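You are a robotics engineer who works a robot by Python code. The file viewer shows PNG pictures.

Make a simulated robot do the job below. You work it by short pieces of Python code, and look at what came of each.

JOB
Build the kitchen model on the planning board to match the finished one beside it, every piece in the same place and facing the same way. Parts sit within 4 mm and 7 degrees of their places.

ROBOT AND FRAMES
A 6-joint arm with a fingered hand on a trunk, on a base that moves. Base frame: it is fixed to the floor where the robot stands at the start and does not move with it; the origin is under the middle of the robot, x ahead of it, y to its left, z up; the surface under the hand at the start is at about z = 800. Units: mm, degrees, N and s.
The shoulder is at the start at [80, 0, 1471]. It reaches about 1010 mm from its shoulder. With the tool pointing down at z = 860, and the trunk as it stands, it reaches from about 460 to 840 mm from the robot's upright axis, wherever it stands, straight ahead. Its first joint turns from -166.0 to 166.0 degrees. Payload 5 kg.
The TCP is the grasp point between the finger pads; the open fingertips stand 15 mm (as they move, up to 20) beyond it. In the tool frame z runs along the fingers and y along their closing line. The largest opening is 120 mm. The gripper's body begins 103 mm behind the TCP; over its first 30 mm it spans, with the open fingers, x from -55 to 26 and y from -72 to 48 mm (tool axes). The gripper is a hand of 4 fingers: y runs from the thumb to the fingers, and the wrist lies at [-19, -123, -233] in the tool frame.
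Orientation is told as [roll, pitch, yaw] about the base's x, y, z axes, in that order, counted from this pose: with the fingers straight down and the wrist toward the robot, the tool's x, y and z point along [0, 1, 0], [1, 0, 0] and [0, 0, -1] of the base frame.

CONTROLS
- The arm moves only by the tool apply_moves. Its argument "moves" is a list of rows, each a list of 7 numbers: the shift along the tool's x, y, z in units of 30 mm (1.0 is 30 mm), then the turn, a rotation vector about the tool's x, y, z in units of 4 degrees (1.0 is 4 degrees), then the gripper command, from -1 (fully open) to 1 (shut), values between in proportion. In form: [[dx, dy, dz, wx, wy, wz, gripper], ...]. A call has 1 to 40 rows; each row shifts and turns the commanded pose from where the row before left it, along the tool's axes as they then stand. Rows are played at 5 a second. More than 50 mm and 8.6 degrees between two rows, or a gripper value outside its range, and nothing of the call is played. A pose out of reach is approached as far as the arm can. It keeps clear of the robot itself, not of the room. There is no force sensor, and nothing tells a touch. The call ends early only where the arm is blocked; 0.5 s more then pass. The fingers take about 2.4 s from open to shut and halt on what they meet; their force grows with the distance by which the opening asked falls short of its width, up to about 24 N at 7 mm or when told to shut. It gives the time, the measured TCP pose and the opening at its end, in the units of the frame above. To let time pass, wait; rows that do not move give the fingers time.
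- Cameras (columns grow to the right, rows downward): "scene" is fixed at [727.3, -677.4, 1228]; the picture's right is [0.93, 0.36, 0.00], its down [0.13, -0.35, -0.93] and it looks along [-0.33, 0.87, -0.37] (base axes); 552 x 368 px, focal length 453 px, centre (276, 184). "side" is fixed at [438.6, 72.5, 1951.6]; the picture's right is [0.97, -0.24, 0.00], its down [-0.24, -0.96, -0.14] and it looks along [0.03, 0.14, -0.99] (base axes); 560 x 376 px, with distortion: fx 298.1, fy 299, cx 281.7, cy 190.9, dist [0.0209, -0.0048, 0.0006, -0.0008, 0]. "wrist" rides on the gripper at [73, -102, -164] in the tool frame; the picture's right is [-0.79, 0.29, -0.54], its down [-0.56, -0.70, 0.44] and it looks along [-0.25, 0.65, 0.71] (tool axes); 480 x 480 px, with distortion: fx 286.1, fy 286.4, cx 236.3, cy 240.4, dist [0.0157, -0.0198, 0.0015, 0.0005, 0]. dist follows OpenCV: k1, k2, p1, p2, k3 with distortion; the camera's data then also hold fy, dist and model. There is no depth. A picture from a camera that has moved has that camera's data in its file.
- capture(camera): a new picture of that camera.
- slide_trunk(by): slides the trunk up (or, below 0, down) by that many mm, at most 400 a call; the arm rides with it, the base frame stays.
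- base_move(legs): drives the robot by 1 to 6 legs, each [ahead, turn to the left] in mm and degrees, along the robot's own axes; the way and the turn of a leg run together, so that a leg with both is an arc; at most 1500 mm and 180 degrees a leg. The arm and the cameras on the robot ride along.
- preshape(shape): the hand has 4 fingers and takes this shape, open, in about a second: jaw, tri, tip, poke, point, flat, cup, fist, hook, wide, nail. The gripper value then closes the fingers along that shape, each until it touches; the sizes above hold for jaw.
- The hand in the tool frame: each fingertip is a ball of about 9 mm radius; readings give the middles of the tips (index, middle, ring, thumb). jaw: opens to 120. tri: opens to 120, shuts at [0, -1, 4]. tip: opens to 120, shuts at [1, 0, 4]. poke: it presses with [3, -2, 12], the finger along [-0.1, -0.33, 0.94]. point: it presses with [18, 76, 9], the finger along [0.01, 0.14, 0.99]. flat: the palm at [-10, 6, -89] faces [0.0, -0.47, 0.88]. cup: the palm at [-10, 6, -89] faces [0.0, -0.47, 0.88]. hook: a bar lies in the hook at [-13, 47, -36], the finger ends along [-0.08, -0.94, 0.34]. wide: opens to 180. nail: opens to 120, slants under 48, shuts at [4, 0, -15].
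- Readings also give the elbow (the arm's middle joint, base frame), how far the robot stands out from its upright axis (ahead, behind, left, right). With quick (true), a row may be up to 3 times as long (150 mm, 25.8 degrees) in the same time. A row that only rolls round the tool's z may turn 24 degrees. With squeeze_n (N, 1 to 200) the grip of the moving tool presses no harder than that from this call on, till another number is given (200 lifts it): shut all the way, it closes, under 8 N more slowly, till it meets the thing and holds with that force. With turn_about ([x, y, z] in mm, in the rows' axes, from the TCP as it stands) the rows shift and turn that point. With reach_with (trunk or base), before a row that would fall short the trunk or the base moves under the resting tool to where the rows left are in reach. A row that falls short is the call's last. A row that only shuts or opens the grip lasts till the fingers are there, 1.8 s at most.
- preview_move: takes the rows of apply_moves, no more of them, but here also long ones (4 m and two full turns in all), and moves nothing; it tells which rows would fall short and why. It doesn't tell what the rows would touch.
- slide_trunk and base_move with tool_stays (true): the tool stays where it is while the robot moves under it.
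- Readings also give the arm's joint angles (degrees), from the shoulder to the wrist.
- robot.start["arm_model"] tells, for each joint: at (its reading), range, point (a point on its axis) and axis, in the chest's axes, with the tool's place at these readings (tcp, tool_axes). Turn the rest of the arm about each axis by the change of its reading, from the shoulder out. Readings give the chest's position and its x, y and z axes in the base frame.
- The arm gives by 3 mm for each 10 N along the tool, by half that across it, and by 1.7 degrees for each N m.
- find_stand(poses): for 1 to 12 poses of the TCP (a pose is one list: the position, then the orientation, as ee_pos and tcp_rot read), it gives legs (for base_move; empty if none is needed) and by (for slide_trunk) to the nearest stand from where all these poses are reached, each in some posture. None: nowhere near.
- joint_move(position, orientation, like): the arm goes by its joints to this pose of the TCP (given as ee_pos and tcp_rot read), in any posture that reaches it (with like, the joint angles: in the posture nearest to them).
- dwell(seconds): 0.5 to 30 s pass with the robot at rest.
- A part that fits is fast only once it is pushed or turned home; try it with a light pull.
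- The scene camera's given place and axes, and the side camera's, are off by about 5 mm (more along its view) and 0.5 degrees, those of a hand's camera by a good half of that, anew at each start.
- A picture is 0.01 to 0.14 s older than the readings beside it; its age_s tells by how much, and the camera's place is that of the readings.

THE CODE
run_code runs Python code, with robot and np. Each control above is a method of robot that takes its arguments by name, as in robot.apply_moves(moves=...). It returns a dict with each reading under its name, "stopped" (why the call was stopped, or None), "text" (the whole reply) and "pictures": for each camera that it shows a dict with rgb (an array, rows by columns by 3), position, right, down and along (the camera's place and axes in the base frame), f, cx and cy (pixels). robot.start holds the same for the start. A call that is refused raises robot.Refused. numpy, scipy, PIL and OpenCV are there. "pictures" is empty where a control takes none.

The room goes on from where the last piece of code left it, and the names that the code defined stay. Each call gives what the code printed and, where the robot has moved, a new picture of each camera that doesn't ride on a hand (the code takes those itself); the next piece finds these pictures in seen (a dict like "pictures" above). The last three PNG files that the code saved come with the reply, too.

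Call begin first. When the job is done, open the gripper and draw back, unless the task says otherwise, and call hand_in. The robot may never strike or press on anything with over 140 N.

Request:
begin()

```text
The code runs in /workdir/runs/start0.
t: 0.0
ee_pos: [383.3, 602.6, 1090.7]
tcp_rot: [0.0, 0.0, 0.0]
finger_gap: 119.5
shape: jaw
fingertips: [[8.1, 68.5, 3.5], [-14.1, 68.9, 4.7], [-36.3, 68.9, 0.4], [0.5, -68.5, 2.2]]
joint angles: [-72.8, 41.1, 0.0, 78.6, -36.3, -103.9, 58.7]
elbow: [167.0, 284.6, 1185.8]
trunk travel left (down, up): [-750.0, 90.0]
robot x, y, heading: [0.8, -0.5, 0.2]
stands out: [476.0, 296.0, 694.0, 338.0]
chest position: [-0.6, 1.0, 1470.6]
chest axes: [[1.0, 0.0, -0.0001], [0.0, 1.0, -0.0002], [0.0001, 0.0002, 1.0]]
at 0 s; pictures: scene, side
```

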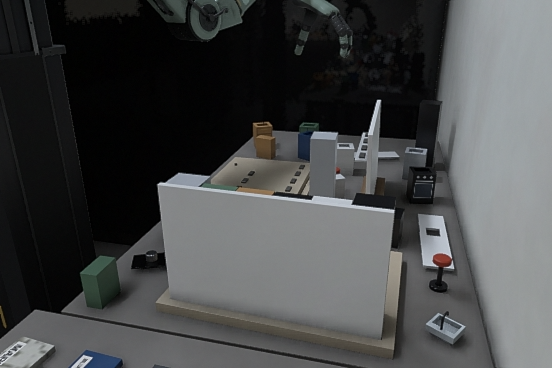

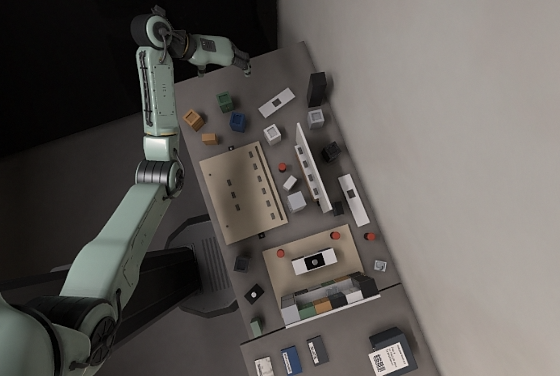

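```python
from PIL import Image
import cv2
print(robot.start.keys())
for k,v in robot.start.items():
    if k not in('pictures','text'): print(k,v)
def save(p,name,s=2,box=None):
    im=Image.fromarray(p['rgb'] if isinstance(p,dict) else p)
    if box: im=im.crop(box)
    im=im.resize((int(im.width*s),int(im.height*s)),Image.BICUBIC); im.save(name)
P=robot.start['pictures']
for k in P: print(k,{a:b for a,b in P[k].items() if a!='rgb'})
save(P['side'],'side.png',4,(160,40,440,376))
save(P['scene'],'scene.png',3,(50,80,500,368))
r=robot.capture(camera='wrist')
print(r['text'])
print({a:b for a,b in r['pictures']['wrist'].items() if a!='rgb'})
save(r['pictures']['wrist'],'w.png',2)
```

```text
dict_keys(['stopped', 'text', 't', 'ee_pos', 'tcp_rot', 'finger_gap', 'shape', 'fingertips', 'joint angles', 'elbow', 'trunk travel left (down, up)', 'robot x, y, heading', 'stands out', 'chest position', 'chest axes', 'pictures', 'arm_model'])
stopped None
t 0.0
ee_pos [383.3, 602.6, 1090.7]
tcp_rot [0.0, 0.0, 0.0]
finger_gap 119.5
shape jaw
fingertips [[8.1, 68.5, 3.5], [-14.1, 68.9, 4.7], [-36.3, 68.9, 0.4], [0.5, -68.5, 2.2]]
joint angles [-72.8, 41.1, 0.0, 78.6, -36.3, -103.9, 58.7]
elbow [167.0, 284.6, 1185.8]
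trunk travel left (down, up) [-750.0, 90.0]
robot x, y, heading [0.8, -0.5, 0.2]
stands out [476.0, 296.0, 694.0, 338.0]
chest position [-0.6, 1.0, 1470.6]
chest axes [[1.0, 0.0, -0.0001], [0.0, 1.0, -0.0002], [0.0001, 0.0002, 1.0]]
arm_model {'at': [-72.78, 41.05, 0.0, 78.65, -36.31, -103.93, 58.74], 'range': [[-164.0, 164.0], [-66.0, 124.0], [0.0, 0.0], [2.0, 147.0], [-164.0, 164.0], [-115.0, 115.0], [-172.0, 172.0]], 'point': [[79.9, -0.3, 105.1], [79.9, -0.3, 0.1], [103.7, 76.3, -92.0], [167.7, 283.0, -281.4], [201.4, 391.6, -261.2], [260.8, 583.3, -146.6], [302.9, 583.3, -202.5]], 'axis': [[0.0001, 0.0002, -1.0], [0.9552, -0.2961, 0.0], [0.0, 0.0, 0.0], [0.9552, -0.2961, 0.0], [0.2571, 0.8296, 0.4957], [0.6828, -0.5189, 0.5143], [0.6018, 0.0004, -0.7986]], 'slides': [False, False, False, False, False, False, False], 'tcp': [383.7, 602.8, -379.6], 'tool_axes': [[-0.0003, 1.0, 0.0003], [1.0, 0.0003, 0.0], [0.0, 0.0003, -1.0]]}
scene {'position': array([ 727.3, -677.4, 1228. ]), 'right': array([0.9336, 0.3583, 0.    ]), 'down': array([ 0.1332, -0.347 , -0.9284]), 'along': array([-0.3326,  0.8667, -0.3717]), 'f': 453.3, 'cx': 276.0, 'cy': 184.0, 'age_s': 0.044}
wrist {'position': array([ 280. ,  675.4, 1254.5]), 'right': array([ 0.289 , -0.7887,  0.5426]), 'down': array([-0.6997, -0.5609, -0.4426]), 'along': array([ 0.6534, -0.2517, -0.7139]), 'f': 286.1, 'cx': 236.3, 'cy': 240.4, 'fy': 286.4, 'dist': array([ 0.0157, -0.0198,  0.0015,  0.0005,  0.    ]), 'model': 'radial', 'age_s': 0.039}
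side {'position': array([ 438.6,   72.5, 1951.6]), 'right': array([ 0.9698, -0.2437,  0.    ]), 'down': array([-0.2413, -0.9602, -0.1404]), 'along': array([ 0.0342,  0.1362, -0.9901]), 'f': 298.1, 'cx': 281.7, 'cy': 190.9, 'fy': 299.0, 'dist': array([ 0.0209, -0.0048,  0.0006, -0.0008,  0.    ]), 'model': 'radial', 'age_s': 0.028}
taken
{'position': array([ 280. ,  675.4, 1254.5]), 'right': array([ 0.289 , -0.7887,  0.5426]), 'down': array([-0.6997, -0.5609, -0.4426]), 'along': array([ 0.6534, -0.2517, -0.7139]), 'f': 286.1, 'cx': 236.3, 'cy': 240.4, 'fy': 286.4, 'dist': array([ 0.0157, -0.0198,  0.0015,  0.0005,  0.    ]), 'model': 'radial', 'age_s': 0.039}
at 0 s; pictures: side.png, scene.png, w.png
```

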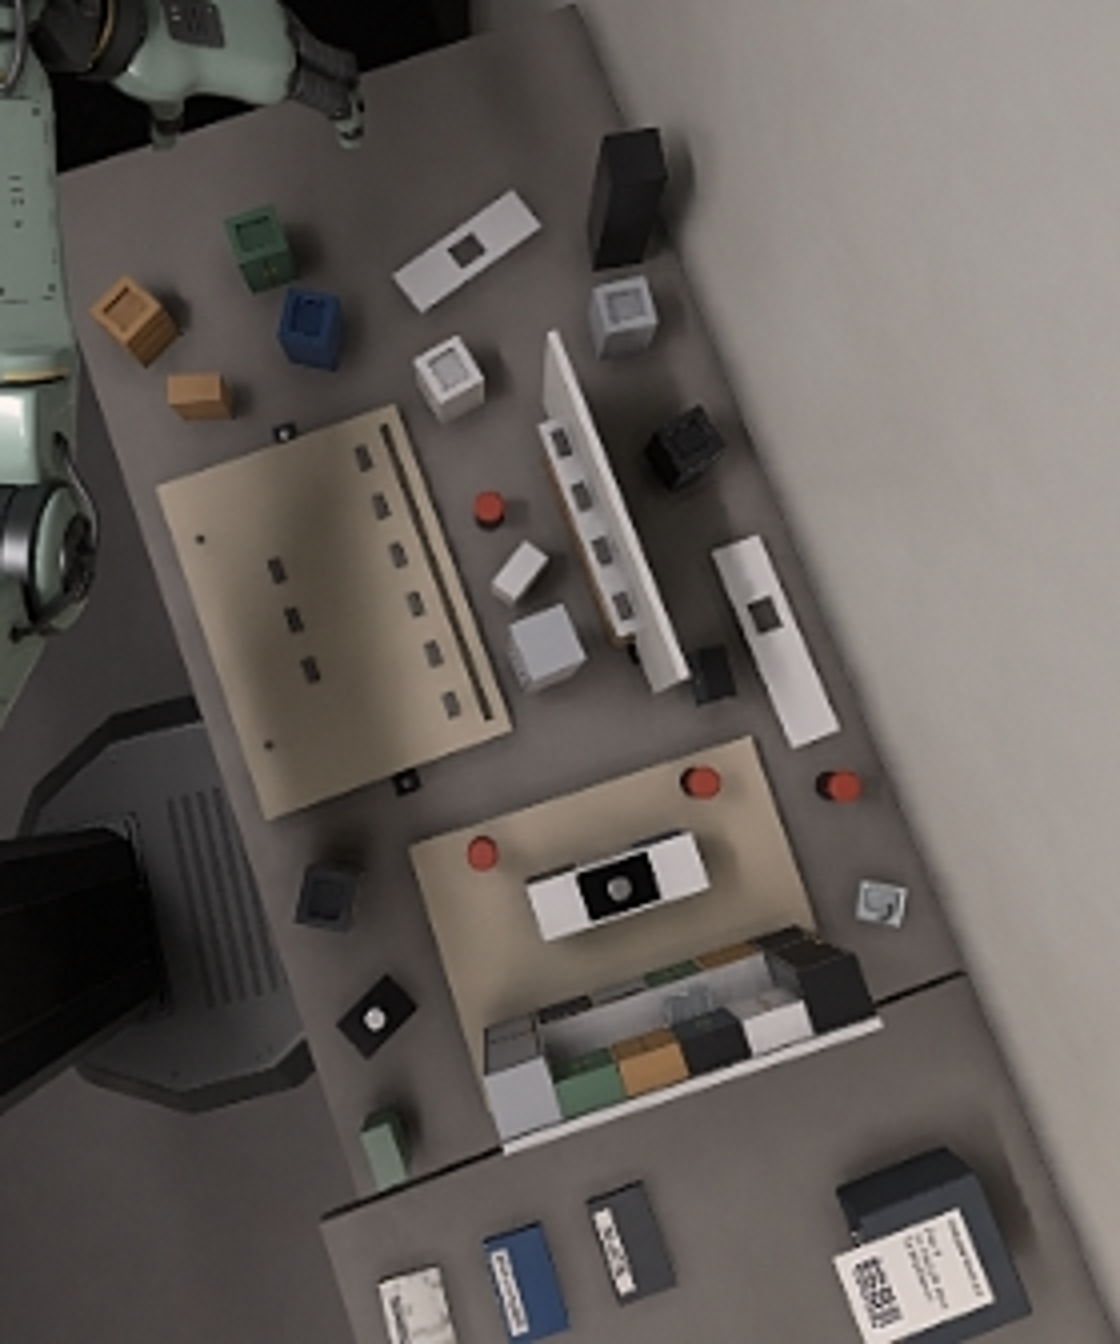

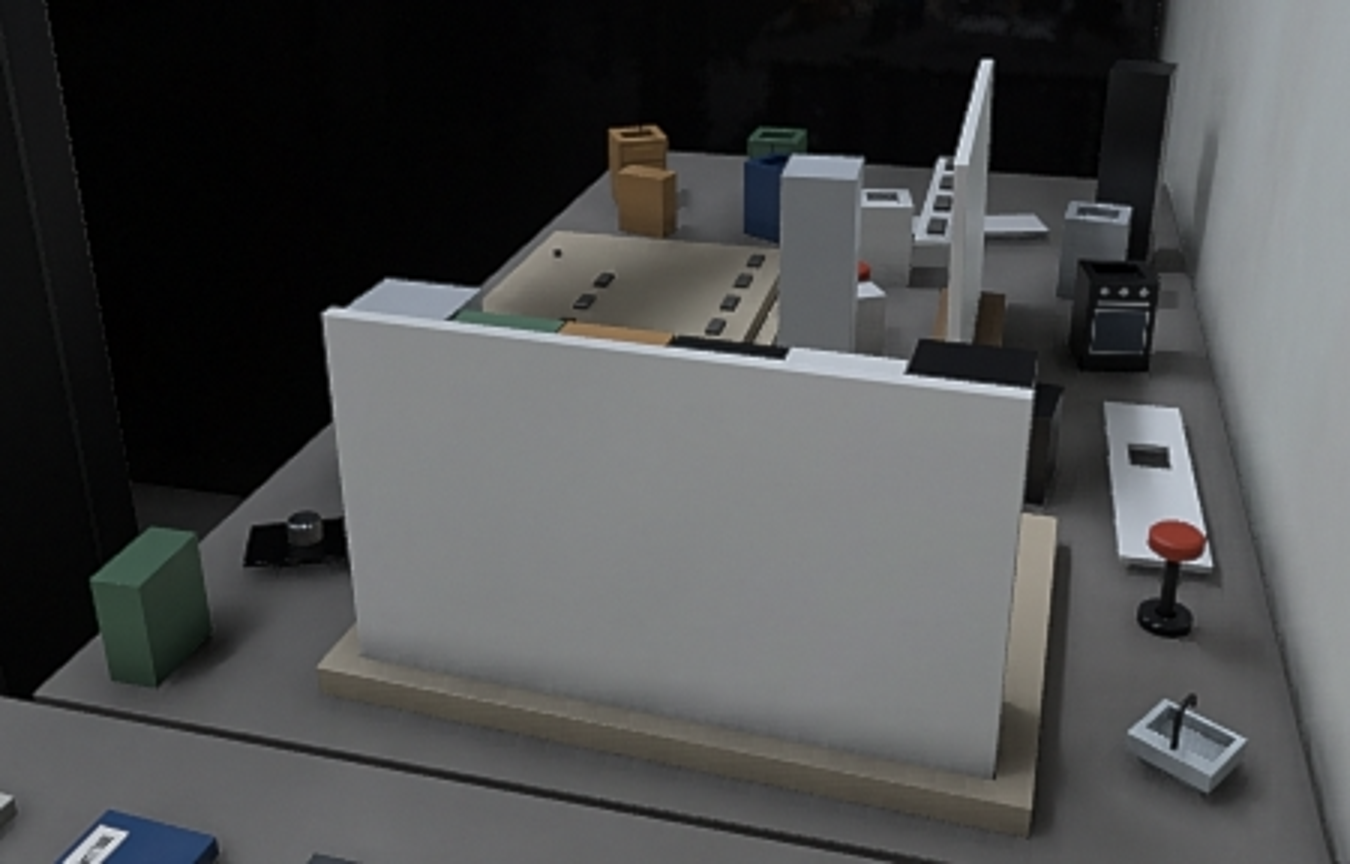

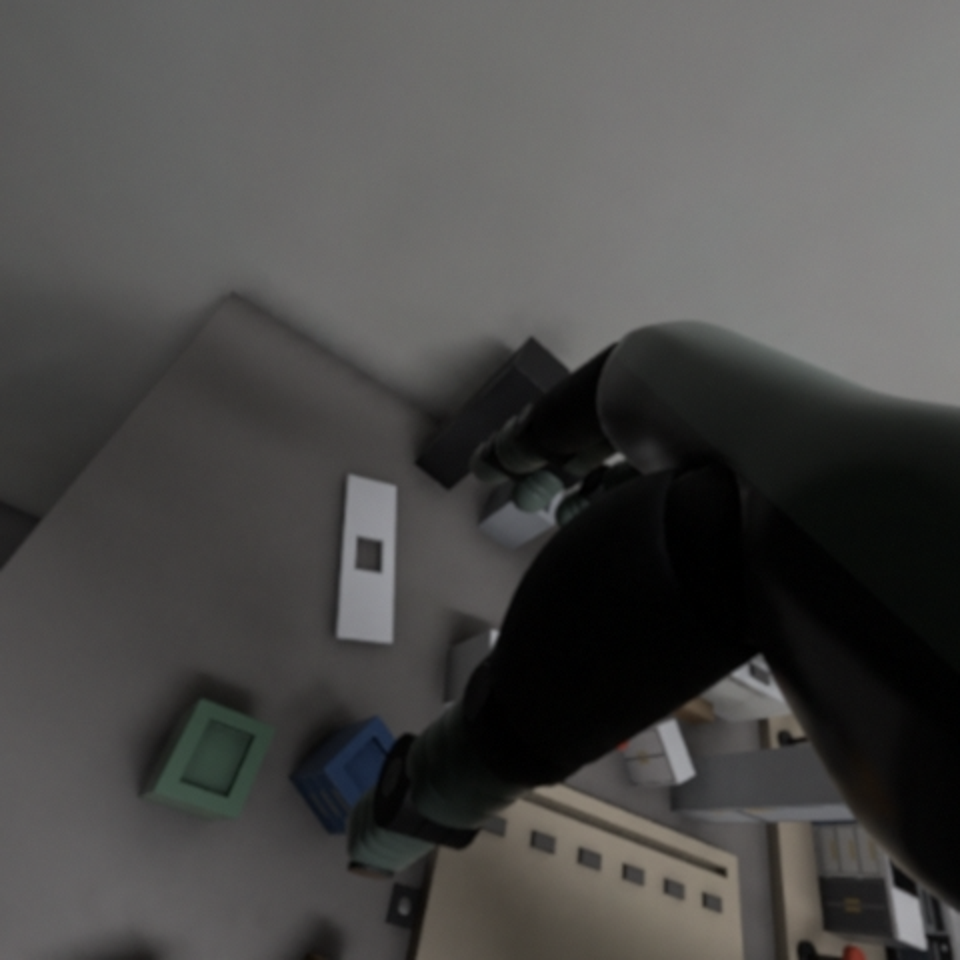

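```python
lib = r'''
import numpy as np, cv2, pickle, time
from PIL import Image, ImageDraw
from scipy.spatial.transform import Rotation as Rot
R0=np.array([[0,1,0],[1,0,0],[0,0,-1.]]).T
def rpy2R(r): return Rot.from_euler('xyz',r,degrees=True).as_matrix()@R0
def R2rpy(R): return Rot.from_matrix(R@R0.T).as_euler('xyz',degrees=True)
def save(p,name,s=2,box=None,gamma=1.0):
    a=p['rgb'] if isinstance(p,dict) else p
    if gamma!=1.0: a=(255*(a/255.)**gamma).astype(np.uint8)
    im=Image.fromarray(a)
    if box: im=im.crop(box)
    im=im.resize((int(im.width*s),int(im.height*s)),Image.BICUBIC); im.save(name)
def camK(p):
    K=np.array([[p['f'],0,p['cx']],[0,p.get('fy',p['f']),p['cy']],[0,0,1.]])
    D=np.array(p.get('dist',np.zeros(5)),float)
    Rc=np.array([p['right'],p['down'],p['along']],float)
    return K,D,Rc,np.array(p['position'],float)
def proj(p,X):
    K,D,Rc,c=camK(p)
    X=np.asarray(X,float); sh=X.shape[:-1]
    Y=(X.reshape(-1,3)-c)@Rc.T
    x=Y[:,0]/Y[:,2]; y=Y[:,1]/Y[:,2]; r2=x*x+y*y
    r2c=np.minimum(r2,2.0)
    k=1+D[0]*r2c+D[1]*r2c**2+D[4]*r2c**3
    xd=x*k+2*D[2]*x*y+D[3]*(r2+2*x*x); yd=y*k+D[2]*(r2+2*y*y)+2*D[3]*x*y
    uv=np.stack([K[0,0]*xd+K[0,2],K[1,1]*yd+K[1,2]],-1)
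    uv[Y[:,2]<=1]=-1e4
    return uv.reshape(sh+(2,))
def ray(p,uv):
    K,D,Rc,c=camK(p)
    n=cv2.undistortPoints(np.array(uv,float).reshape(-1,1,2),K,D).reshape(-1,2)
    d=np.c_[n,np.ones(len(n))]@Rc
    d/=np.linalg.norm(d,axis=1)[:,None]
    return c,d
def onz(p,uv,z):
    c,d=ray(p,uv); t=(z-c[2])/d[:,2]
    o=c+d*t[:,None]
    return o[0] if np.ndim(uv)==1 else o
def tri(obs):
    A=np.zeros((3,3));b=np.zeros(3)
    for p,uv in obs:
        c,d=ray(p,uv);d=d[0];M=np.eye(3)-np.outer(d,d);A+=M;b+=M@c
    X=np.linalg.solve(A,b)
    return X,[np.round(proj(p,X)-np.array(uv),1) for p,uv in obs]
def ortho(p,z,xr,yr,s=2,name=None,grid=50,gamma=0.7):
    # picture: up = +x, left = +y
    xs=np.arange(xr[1],xr[0],-1/s); ys=np.arange(yr[1],yr[0],-1/s)
    Yg,Xg=np.meshgrid(ys,xs)
    uv=proj(p,np.stack([Xg,Yg,np.full_like(Xg,z)],-1)).astype(np.float32)
    a=cv2.remap(p['rgb'],uv[...,0],uv[...,1],cv2.INTER_CUBIC)
    a=(255*(a/255.)**gamma).astype(np.uint8)
    im=Image.fromarray(a)
    if grid:
        d=ImageDraw.Draw(im,'RGBA')
        for x in range(int(np.ceil(xr[0]/grid)*grid),int(xr[1])+1,grid):
            v=(xr[1]-x)*s; d.line([(0,v),(im.width,v)],fill=(0,255,255,70)); d.text((2,v+1),str(x),fill=(255,255,0,255))
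        for y in range(int(np.ceil(yr[0]/grid)*grid),int(yr[1])+1,grid):
            u=(yr[1]-y)*s; d.line([(u,0),(u,im.height)],fill=(0,255,255,70)); d.text((u+2,2),str(y),fill=(255,255,0,255))
    if name: im.save(name)
    return im
'''
open('lib.py','w').write(lib); exec(lib)
S0=P['side']; C0=P['scene']
ortho(S0,800,(200,900),(-600,900),1.1,'o.png')
```

```text
at 0 s; pictures: o.png
```

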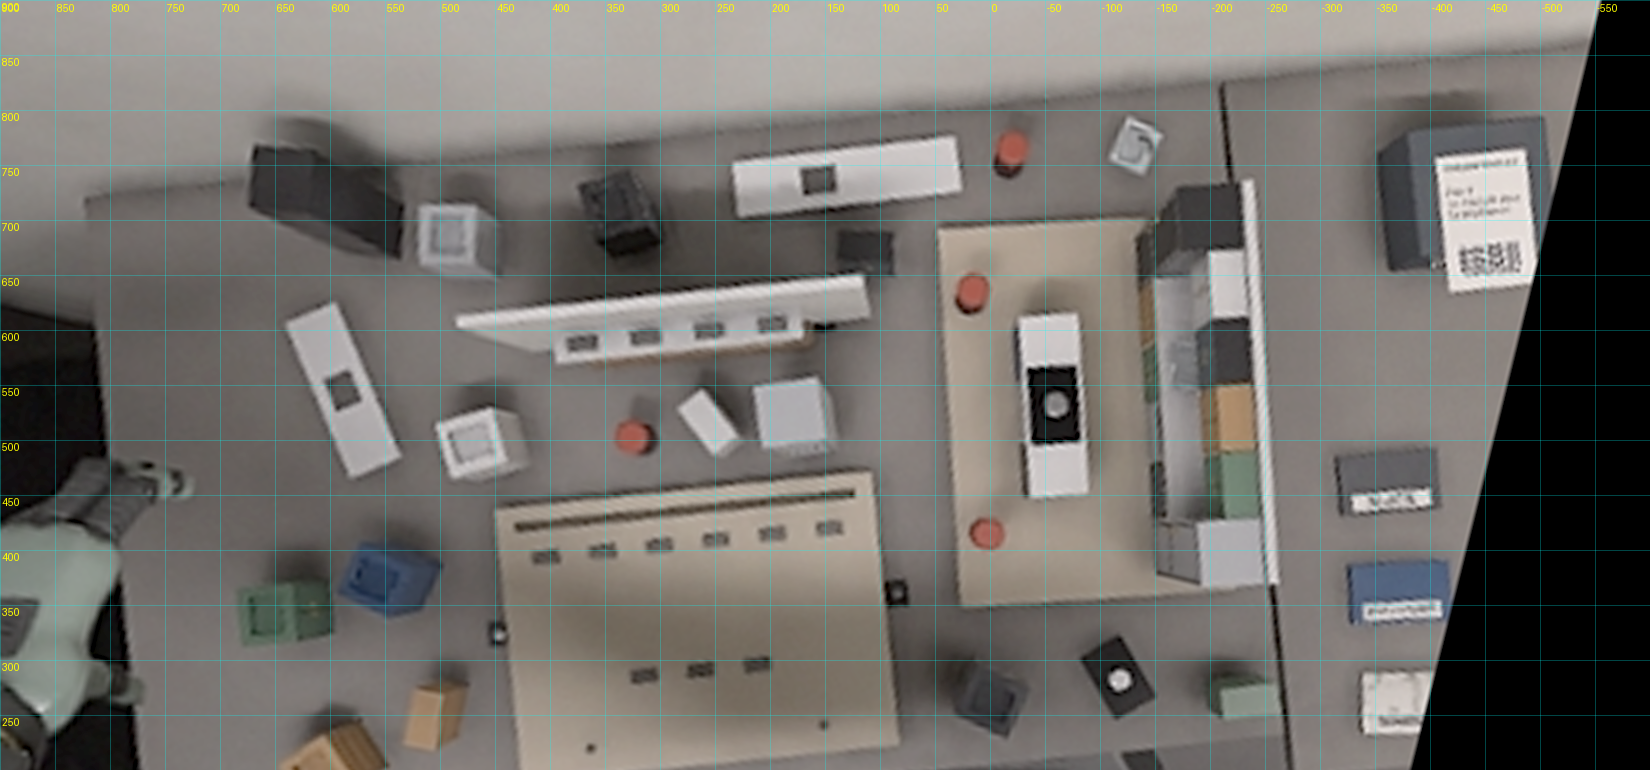

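```python
ortho(S0,800,(50,900),(-400,900),1.1,'o.png')
ims=[]
for sh in ['fist','flat','hook','wide','tip','nail']:
    r=robot.preshape(shape=sh)
    print(sh,r['fingertips'],r['finger_gap'],r['ee_pos'])
    ims.append(robot.capture(camera='wrist')['pictures']['wrist']['rgb'])
save(np.vstack([np.hstack(ims[:3]),np.hstack(ims[3:])]),'w.png',1,gamma=0.7)
print(r['text'])
```

```text
fist [[8.1, -6.5, -63.8], [-13.6, -9.9, -61.0], [-33.3, -12.7, -71.7], [25.7, 24.0, -22.9]] 0.0 [383.0, 602.6, 1091.0]
flat [[14.5, 107.5, -21.9], [-14.0, 122.9, -19.8], [-41.3, 112.0, -22.1], [52.7, 65.7, -55.7]] 115.3 [383.6, 602.6, 1090.7]
hook [[10.6, 42.0, -17.9], [-13.6, 46.6, -10.9], [-36.5, 43.4, -14.9], [57.3, 61.4, -50.5]] 40.1 [383.2, 602.6, 1090.8]
wide [[7.5, 96.0, -18.6], [-14.5, 92.8, -15.4], [-36.0, 92.8, -19.3], [8.0, -94.8, -12.3]] 149.2 [383.2, 602.6, 1090.8]
tip [[-0.1, 69.5, 3.0], [-11.7, -2.9, -51.2], [-32.8, -6.2, -59.9], [0.9, -71.2, 2.2]] 107.8 [383.1, 602.6, 1090.8]
nail [[0.0, 68.4, 3.0], [-11.6, -3.9, -55.0], [-33.0, -8.5, -65.6], [0.2, -70.0, 2.5]] 108.0 [383.2, 602.6, 1090.7]
t: 6.4
ee_pos: [383.2, 602.6, 1090.7]
tcp_rot: [0.0, 0.0, 0.0]
finger_gap: 108.0
shape: nail
fingertips: [[0.0, 68.4, 3.0], [-11.6, -3.9, -55.0], [-33.0, -8.5, -65.6], [0.2, -70.0, 2.5]]
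joint angles: [-72.8, 41.1, 0.0, 78.7, -36.3, -103.9, 58.7]
elbow: [167.0, 284.6, 1185.8]
trunk travel left (down, up): [-750.0, 90.0]
robot x, y, heading: [0.8, -0.5, 0.2]
stands out: [463.0, 296.0, 694.0, 338.0]
chest position: [-0.7, 1.0, 1470.6]
chest axes: [[1.0, 0.0, 0.0], [0.0, 1.0, -0.0002], [0.0, 0.0002, 1.0]]
at 7 s; pictures: scene, side, o.png, w.png
```

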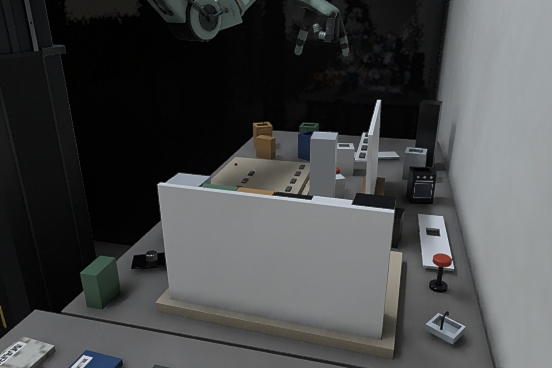

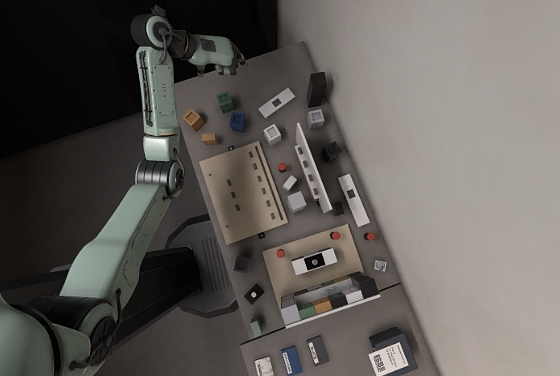

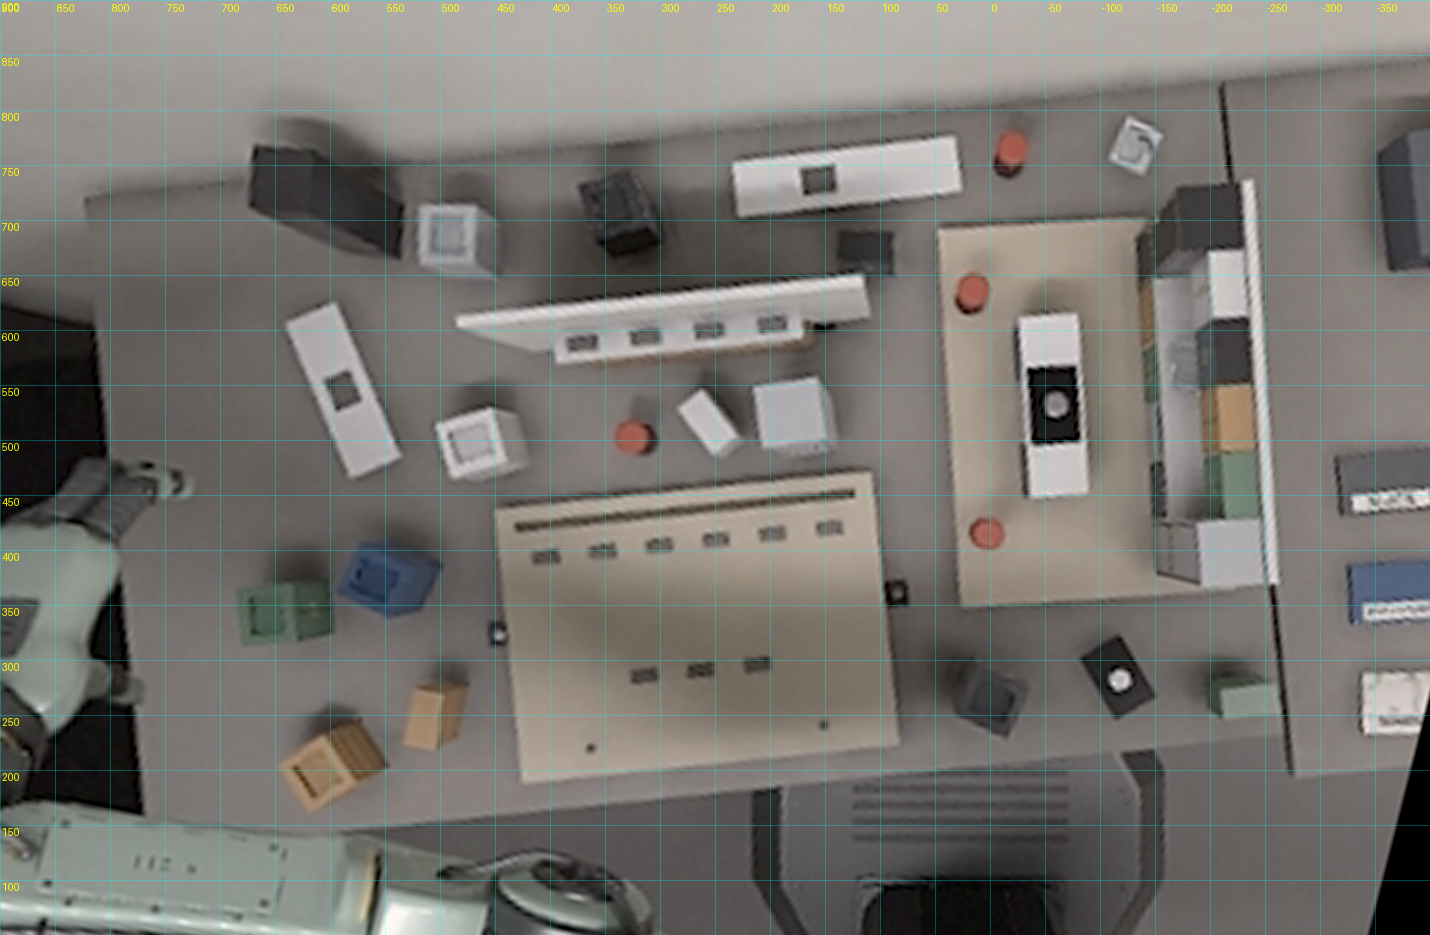

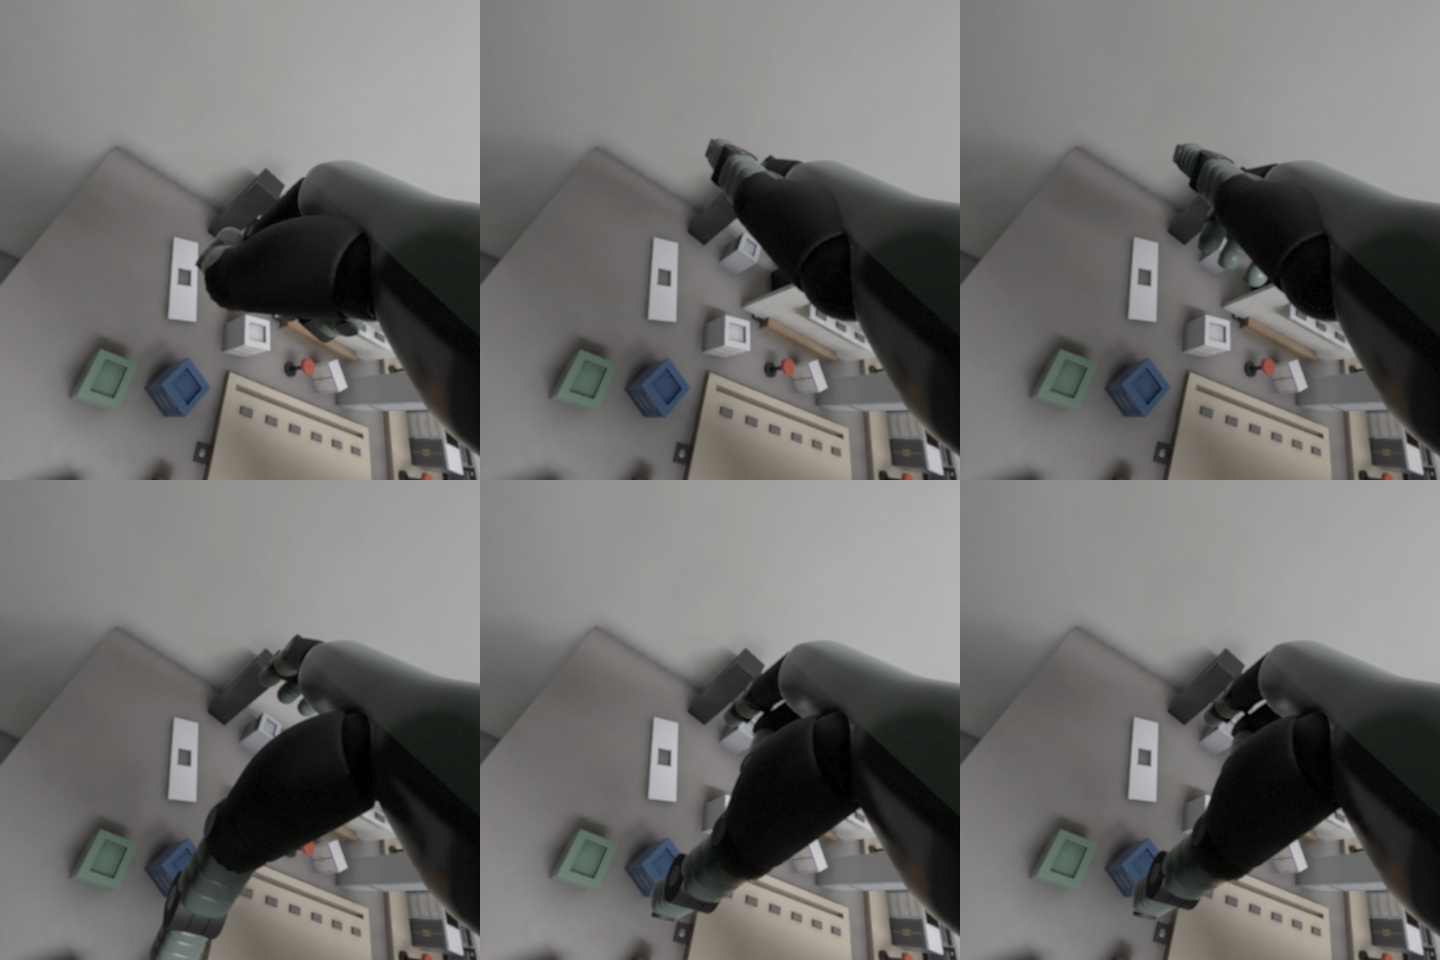

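```python
lib2 = r'''
AM=robot.start['arm_model']
_at=np.array(AM['at']);_pt=np.array(AM['point']);_ax=np.array(AM['axis']);_rg=np.array(AM['range'])
_tcp=np.array(AM['tcp']);_TA=np.array(AM['tool_axes']).T
JI=[0,1,3,4,5,6]
def fk_ch(q):
    R=np.eye(3);t=np.zeros(3);pts=[];axs=[]
    for i in range(7):
        pts.append(R@_pt[i]+t)
        if i==2: axs.append(np.zeros(3)); continue
        axs.append(R@_ax[i])
        Ri=Rot.from_rotvec(_ax[i]/np.linalg.norm(_ax[i])*np.radians(q[i]-_at[i])).as_matrix()
        t=t+R@(_pt[i]-Ri@_pt[i]); R=R@Ri
    return R@_tcp+t,R@_TA,np.array(pts),np.array(axs)
def ik_ch(p,R,q0,it=60):
    q=np.array(q0,float)
    for k in range(it):
        pp,RR,pts,axs=fk_ch(q)
        e=np.r_[(p-pp)/300,Rot.from_matrix(R@RR.T).as_rotvec()]
        if np.linalg.norm(e)<1e-4: break
        J=np.array([np.r_[np.cross(axs[i],pp-pts[i])/300,axs[i]] for i in JI]).T
        dq=np.linalg.solve(J.T@J+1e-4*np.eye(6),J.T@e)
        m=np.abs(dq).max()
        if m>0.3: dq*=0.3/m
        q[JI]+=np.degrees(dq)
    return q,np.linalg.norm(e)<1e-3
def Rz(a): return Rot.from_euler('z',a,degrees=True).as_matrix()
def ik(p,R,q0,chest,head):
    A=Rz(head); q,ok=ik_ch(A.T@(np.array(p)-chest),A.T@R,q0)
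    marg=min(min(q[i]-_rg[i][0],_rg[i][1]-q[i]) for i in JI)
    pts=fk_ch(q)[2]@A.T+chest
    return q,ok,marg,pts
'''
open('lib2.py','w').write(lib2); exec(lib2)
save(seen['side'],'a.png',2.5,gamma=0.45)
save(seen['scene'],'b.png',2.5,gamma=0.45)
q0=np.array(r['joint angles'])
print(fk_ch(q0)[0],fk_ch(np.zeros(7)))
```

```text
[ 383.62440081  603.41183493 -378.68068269] (array([   37.84811189,    19.39215602, -1006.90248174]), array([[ 2.20690923e-05,  7.98666987e-01, -6.01773252e-01],
       [ 1.00000003e+00,  1.89691078e-04,  2.88429374e-04],
       [ 3.44510036e-04, -6.01773294e-01, -7.98666990e-01]]), array([[ 7.99000000e+01, -3.00000000e-01,  1.05100000e+02],
       [ 7.98873329e+01, -2.75187534e-01,  1.00003696e-01],
       [ 7.98798957e+01, -2.98824636e-01, -1.22032749e+02],
       [ 1.18644378e+02, -1.62305532e-01, -4.06972298e+02],
       [ 7.98396919e+01, -1.68498273e-01, -5.15746772e+02],
       [ 7.99180497e+01, -1.21779897e-01, -7.46853678e+02],
       [ 7.98882863e+01, -9.68817423e-02, -8.16833807e+02]]), array([[ 1.00000000e-04,  2.00000000e-04, -1.00000000e+00],
       [-4.85038013e-05, -1.00004110e+00, -2.36313069e-04],
       [ 0.00000000e+00,  0.00000000e+00,  0.00000000e+00],
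       [-4.85038013e-05, -1.00004110e+00, -2.36313069e-04],
       [ 1.41508279e-04,  2.98940413e-04, -1.00002747e+00],
       [-6.16950280e-05, -9.99988721e-01, -3.05887368e-04],
       [ 6.16725922e-05,  3.24375789e-04, -9.99962625e-01]]))
at 7 s; pictures: a.png, b.png
```

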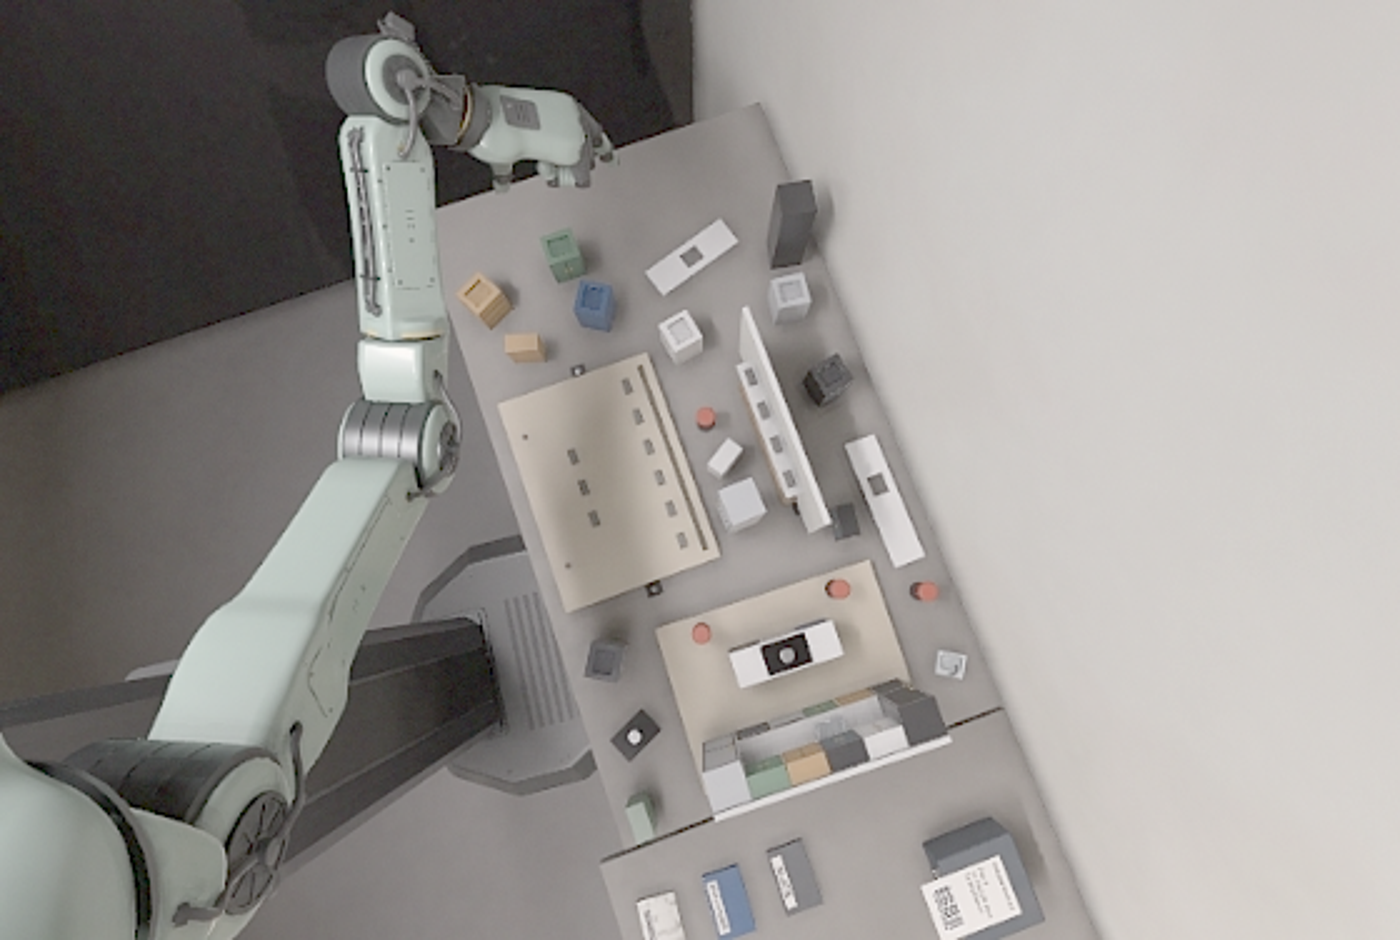

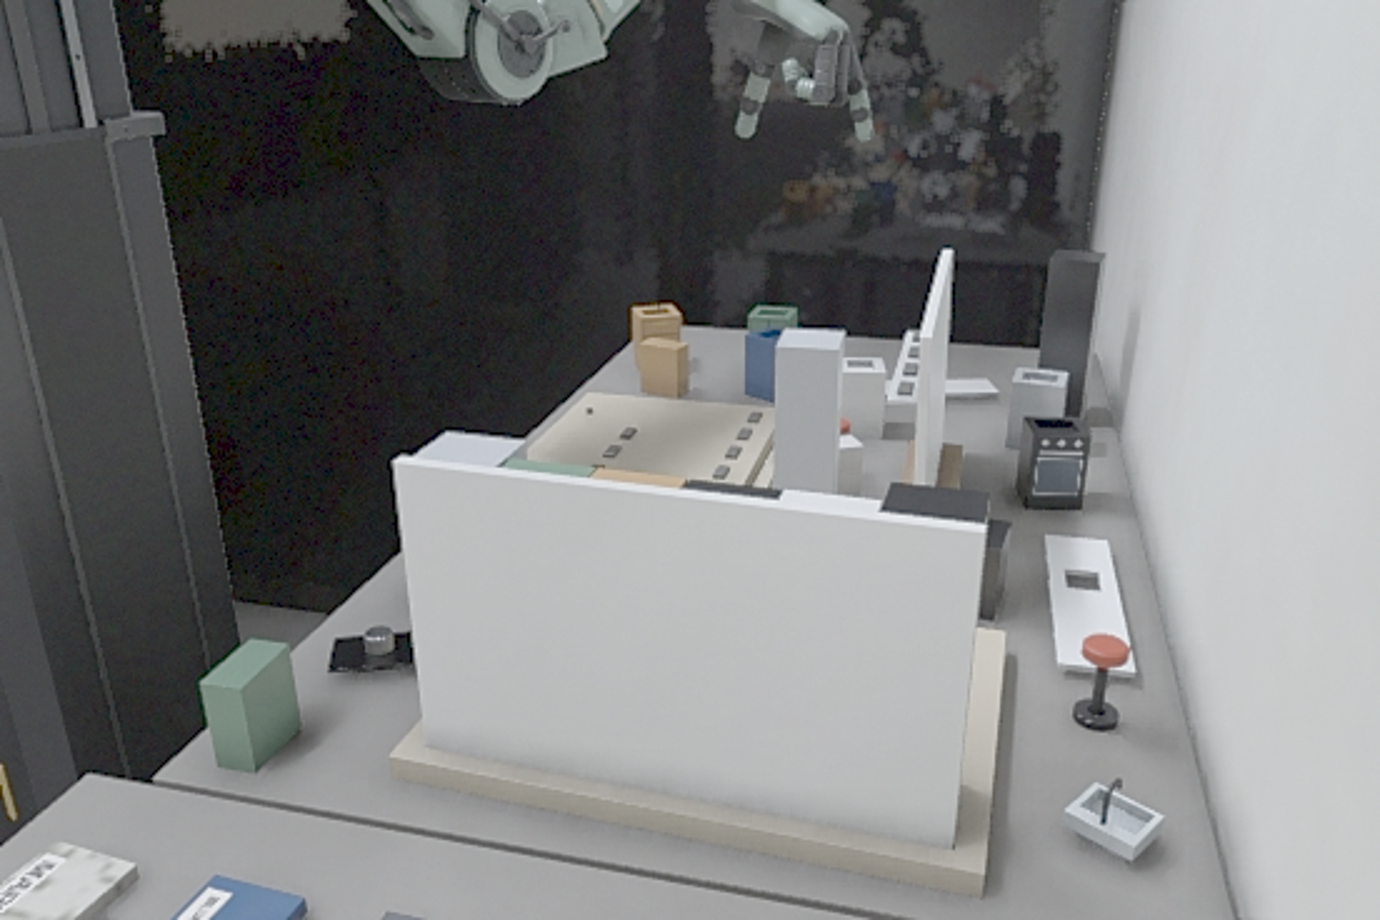

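```python
lib3 = r'''
class St: pass
try: st
except NameError:
    st=St(); st.g=-1.0; st.r=None; st.pics=[]
def upd(r):
    st.r=r; st.p=np.array(r['ee_pos'],float); st.R=rpy2R(r['tcp_rot']); st.q=np.array(r['joint angles'],float)
    st.chest=np.array(r['chest position'],float); st.head=r['robot x, y, heading'][2]
    ca=np.array(r['chest axes']); st.head=np.degrees(np.arctan2(ca[0][1],ca[0][0]))
    if r.get('stopped'): print('!!STOPPED',r['stopped'])
    return r
def show():
    r=st.r; print('t',r['t'],'p',r['ee_pos'],'rot',r['tcp_rot'],'gap',r['finger_gap'],'q',r['joint angles'],'base',r['robot x, y, heading'],'chestz',r['chest position'][2])
def interp(p0,Ra,p1,Rb,step=25,astep=5):
    rv=Rot.from_matrix(Ra.T@Rb).as_rotvec(); ang=np.degrees(np.linalg.norm(rv))
    n=max(1,int(np.ceil(max(np.linalg.norm(p1-p0)/step,ang/astep)-1e-6)))
    return [(p0+(p1-p0)*k/n,Ra@Rot.from_rotvec(rv*k/n).as_matrix()) for k in range(1,n+1)]
def mkrows(p0,Ra,poses,g):
    rows=[]
    for p,R in poses:
        d=Ra.T@(p-p0)/30; w=np.degrees(Rot.from_matrix(Ra.T@R).as_rotvec())/4
        rows.append([float(v) for v in np.r_[d,w,g]]); p0,Ra=p,R
    return rows
def simpath(poses,q=None):
    q=st.q if q is None else q; out=[]
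    for p,R in poses:
        q,ok,m,pts=ik(p,R,q,st.chest,st.head); out.append((q,ok,m,pts))
    return out
def asR(R): 
    R=np.array(R,float); return rpy2R(R) if R.shape==(3,) else R
def shape(s):
    upd(robot.preshape(shape=s)); st.g=-1.0; st.shape=s
def snap(tag=None):
    p=robot.capture(camera='wrist')['pictures']['wrist']
    p=dict(p); p['tcp']=st.p.copy(); p['R']=st.R.copy(); p['tag']=tag; p['shape']=st.r['shape']; p['gap']=st.r['finger_gap']; p['base']=st.r['robot x, y, heading']; p['q']=st.q.copy(); p['tips']=st.r['fingertips']
    st.pics.append(p); return p
CAMP=np.array([73,-102,-164.])
'''
open('lib3.py','w').write(lib3); exec(lib3)
upd(r)
W0=P['wrist']
Rw=np.array([W0['right'],W0['down'],W0['along']]); CAMR=(Rw@rpy2R([0,0,0])).T  # columns: cam axes in tool
print(CAMR, rpy2R([0,0,0]).T@(W0['position']-np.array(robot.start['ee_pos'])))
for z in (1080,):
  for yaw in (-90,-60,-30,0,30,60,90):
    print('yaw',yaw)
    for x in (600,500,400,300):
        s=''
        for y in (600,450,300,150,0,-150):
            poses=interp(st.p,st.R,np.array([x,y,z]),rpy2R([0,0,yaw]),60,15)
            o=simpath(poses)[-1]
            s+=' %5.0f'%o[2] if o[1] else '    --'
        print(x,s)
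```

```text
[[-0.7887 -0.5609 -0.2517]
 [ 0.289  -0.6997  0.6534]
 [-0.5426  0.4426  0.7139]] [  72.8 -103.3 -163.8]
yaw -90
600     --    --   -16   -18   -13    -4
500     --   -16   -27   -26   -19    -9
400     --   -28   -37   -34   -25   -12
300     --   -37   -45   -43   -31   -11
yaw -60
600     --     3    -6    -5    -0     7
500     --   -10   -15   -13    -6     3
400     --   -20   -24   -21   -11     0
300    -10   -28   -33   -30   -16   -13
yaw -30
600     --    11     6     7    10    15
500     15     1    -3    -1     5    10
400      3    -8   -11    -7    -5    -2
300     -5   -16   -19   -16   -17   -13
yaw 0
600     35    21    16    14    14    14
500     22    12     8     8     8     8
400     13     4     1    -2    -7     2
300      6    -3    -6   -11   -18    -7
yaw 30
600     41    27    20    15    10     8
500     30    20    14    10     4    -0
400     23    13     9    -2    -1    -7
300     16     8     1   -14   -13   -16
yaw 60
600     43    27    17     8     2    -2
500     34    21    11     3    -5   -11
400     27    16     8    -0   -11   -19
300     23    13     1    -9   -17   -28
yaw 90
600     32    21     8    -2   -10   -14
500     31    15     3    -8   -17   -23
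400     25    11     0   -11   -23   -31
300     22    10     0   -12   -29   -39
at 7 s; pictures: none, as the robot has not moved
```

```python
shape('flat'); snap('ref0')
upd(robot.slide_trunk(by=85)); show()
snap('ref1')
upd(robot.base_move(legs=[[-150,0]])); show(); print(st.r['text'])
```

```text
t 11.0 p [385.3, 603.2, 1174.6] rot [0.0, 0.0, 0.0] gap 0.1 q [-72.8, 41.0, 0.0, 78.5, -36.3, -103.8, 58.8] base [0.8, -0.5, 0.2] chestz 1556.5
t 12.9 p [228.9, 603.3, 1175.2] rot [0.0, -0.1, 0.0] gap 0.1 q [-72.8, 41.1, 0.0, 78.6, -36.3, -103.9, 58.8] base [-152.7, 3.6, -0.0] chestz 1555.6
t: 12.9
ee_pos: [228.9, 603.3, 1175.2]
tcp_rot: [0.0, -0.1, 0.0]
finger_gap: 0.1
shape: flat
fingertips: [[13.6, 112.2, -25.5], [-14.5, 126.8, -23.1], [-42.1, 116.3, -27.8], [50.5, 67.0, -55.7]]
joint angles: [-72.8, 41.1, 0.0, 78.6, -36.3, -103.9, 58.8]
elbow: [15.4, 281.2, 1271.6]
trunk travel left (down, up): [-835.0, 5.0]
robot x, y, heading: [-152.7, 3.6, -0.0]
stands out: [522.0, 296.0, 694.0, 338.0]
chest position: [-156.5, -0.1, 1555.6]
chest axes: [[1.0, 0.0002, 0.0015], [-0.0001, 1.0, -0.0002], [-0.0015, 0.0002, 1.0]]
at 13 s; pictures: scene, side
```

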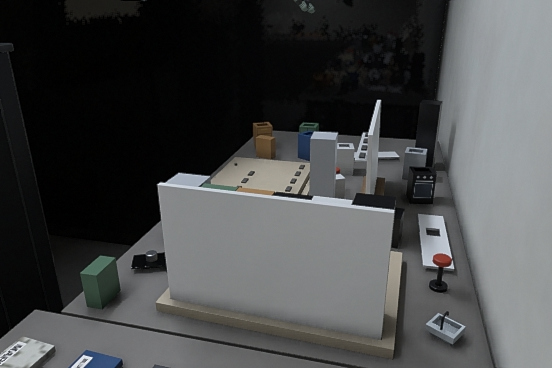

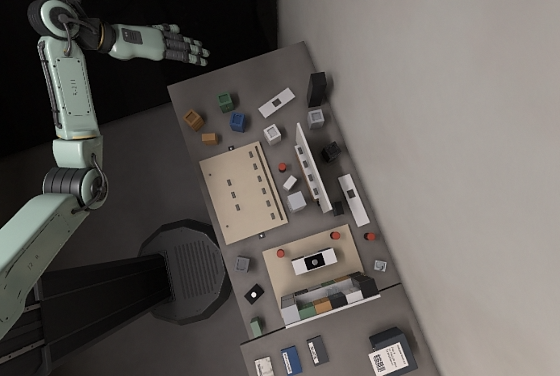

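```python
snap('ref2')
upd(robot.base_move(legs=[[0,-55]])); show()
upd(robot.base_move(legs=[[-240,0]])); show()
upd(robot.base_move(legs=[[0,55]])); show()
print(st.r['text'])
```

```text
t 16.3 p [560.4, 39.0, 1175.8] rot [0.0, 0.0, -54.5] gap 0.1 q [-72.8, 41.1, 0.0, 78.6, -36.3, -103.9, 58.8] base [-153.0, -0.9, -54.6] chestz 1556.4
t 18.4 p [423.2, 231.0, 1174.9] rot [0.0, 0.1, -54.5] gap 0.1 q [-72.8, 41.0, 0.0, 78.6, -36.3, -103.9, 58.8] base [-290.7, 193.2, -54.6] chestz 1555.6
t 21.7 p [98.6, 792.0, 1176.4] rot [0.0, 0.0, -0.7] gap 0.1 q [-72.8, 41.0, 0.0, 78.6, -36.3, -103.9, 58.7] base [-296.0, 194.7, -1.0] chestz 1555.9
t: 21.7
ee_pos: [98.6, 792.0, 1176.4]
tcp_rot: [0.0, 0.0, -0.7]
finger_gap: 0.1
shape: flat
fingertips: [[15.3, 111.9, -24.3], [-14.5, 126.8, -23.1], [-42.1, 116.3, -27.8], [50.5, 67.0, -55.7]]
joint angles: [-72.8, 41.0, 0.0, 78.6, -36.3, -103.9, 58.7]
elbow: [-120.4, 476.6, 1275.9]
trunk travel left (down, up): [-835.0, 5.0]
robot x, y, heading: [-296.0, 194.7, -1.0]
stands out: [524.0, 296.0, 694.0, 338.0]
chest position: [-292.1, 194.2, 1555.9]
chest axes: [[0.9999, -0.0125, -0.0002], [0.0125, 0.9999, 0.0], [0.0002, 0.0, 1.0]]
at 22 s; pictures: scene, side
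```

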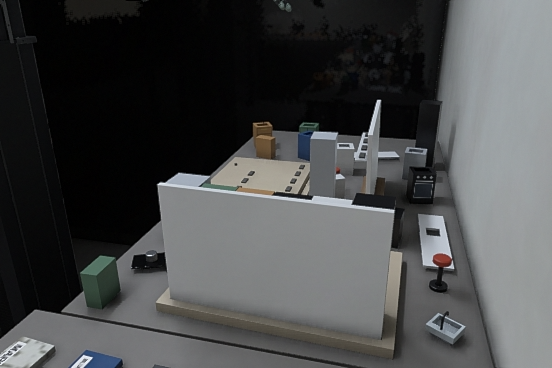

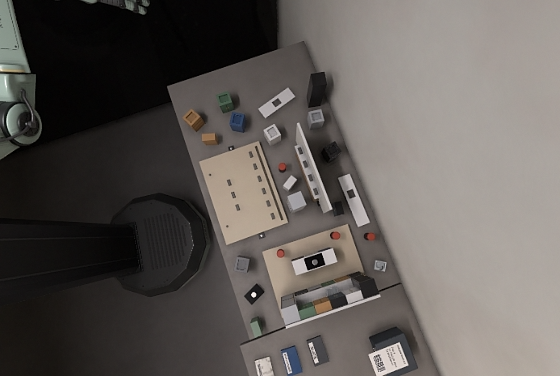

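```python
lib4 = r'''
def play(poses,g=None,**kw):
    g=st.g if g is None else g
    p0,Ra=st.p,st.R
    for i in range(0,len(poses),40):
        ch=poses[i:i+40]
        upd(robot.apply_moves(moves=mkrows(p0,Ra,ch,g),**kw)); st.g=g
        if st.r.get('stopped'): return False
        p0,Ra=ch[-1]
    return True
def goto(p,R=None,step=30,astep=6,g=None,minmarg=1.0,quiet=True,**kw):
    R=st.R if R is None else asR(R); p=np.array(p,float)
    poses=interp(st.p,st.R,p,R,step,astep)
    o=simpath(poses)
    m=min(x[2] for x in o)
    if not all(x[1] for x in o) or m<minmarg: raise Exception('path not reachable, margin %.1f'%m)
    ok=play(poses,g,**kw)
    e=st.p-p; ea=np.degrees(np.linalg.norm(Rot.from_matrix(R.T@st.R).as_rotvec()))
    if not quiet or np.linalg.norm(e)>2 or ea>1: print('goto err',np.round(e,1),round(ea,2))
    if not ok: raise Exception('stopped')
    return ok
'''
open('lib4.py','w').write(lib4); exec(lib4)
goto([250,560,1100],[0,0,20],quiet=False); a=snap('s')
goto([300,300,1100],[0,0,0],quiet=False); b=snap('s')
goto([300,50,1100],[0,0,0],quiet=False); c=snap('s')
show()
save(a,'a.png',2,gamma=.7);save(b,'b.png',2,gamma=.7);save(c,'c.png',2,gamma=.7)
```

```text
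goto err [ 0.3 -1.  -1. ] 0.28
goto err [-1.3  1.9  0.9] 0.2
goto err [ 0.4 -0.8  1.9] 0.3
t 28.9 p [300.4, 49.2, 1101.9] rot [0.3, 0.0, 0.0] gap 0.1 q [22.1, 12.3, 0.0, 113.6, 13.6, -91.2, -18.2] base [-296.0, 194.7, -1.1] chestz 1555.8
at 29 s; pictures: scene, side, a.png, b.png, c.png
```

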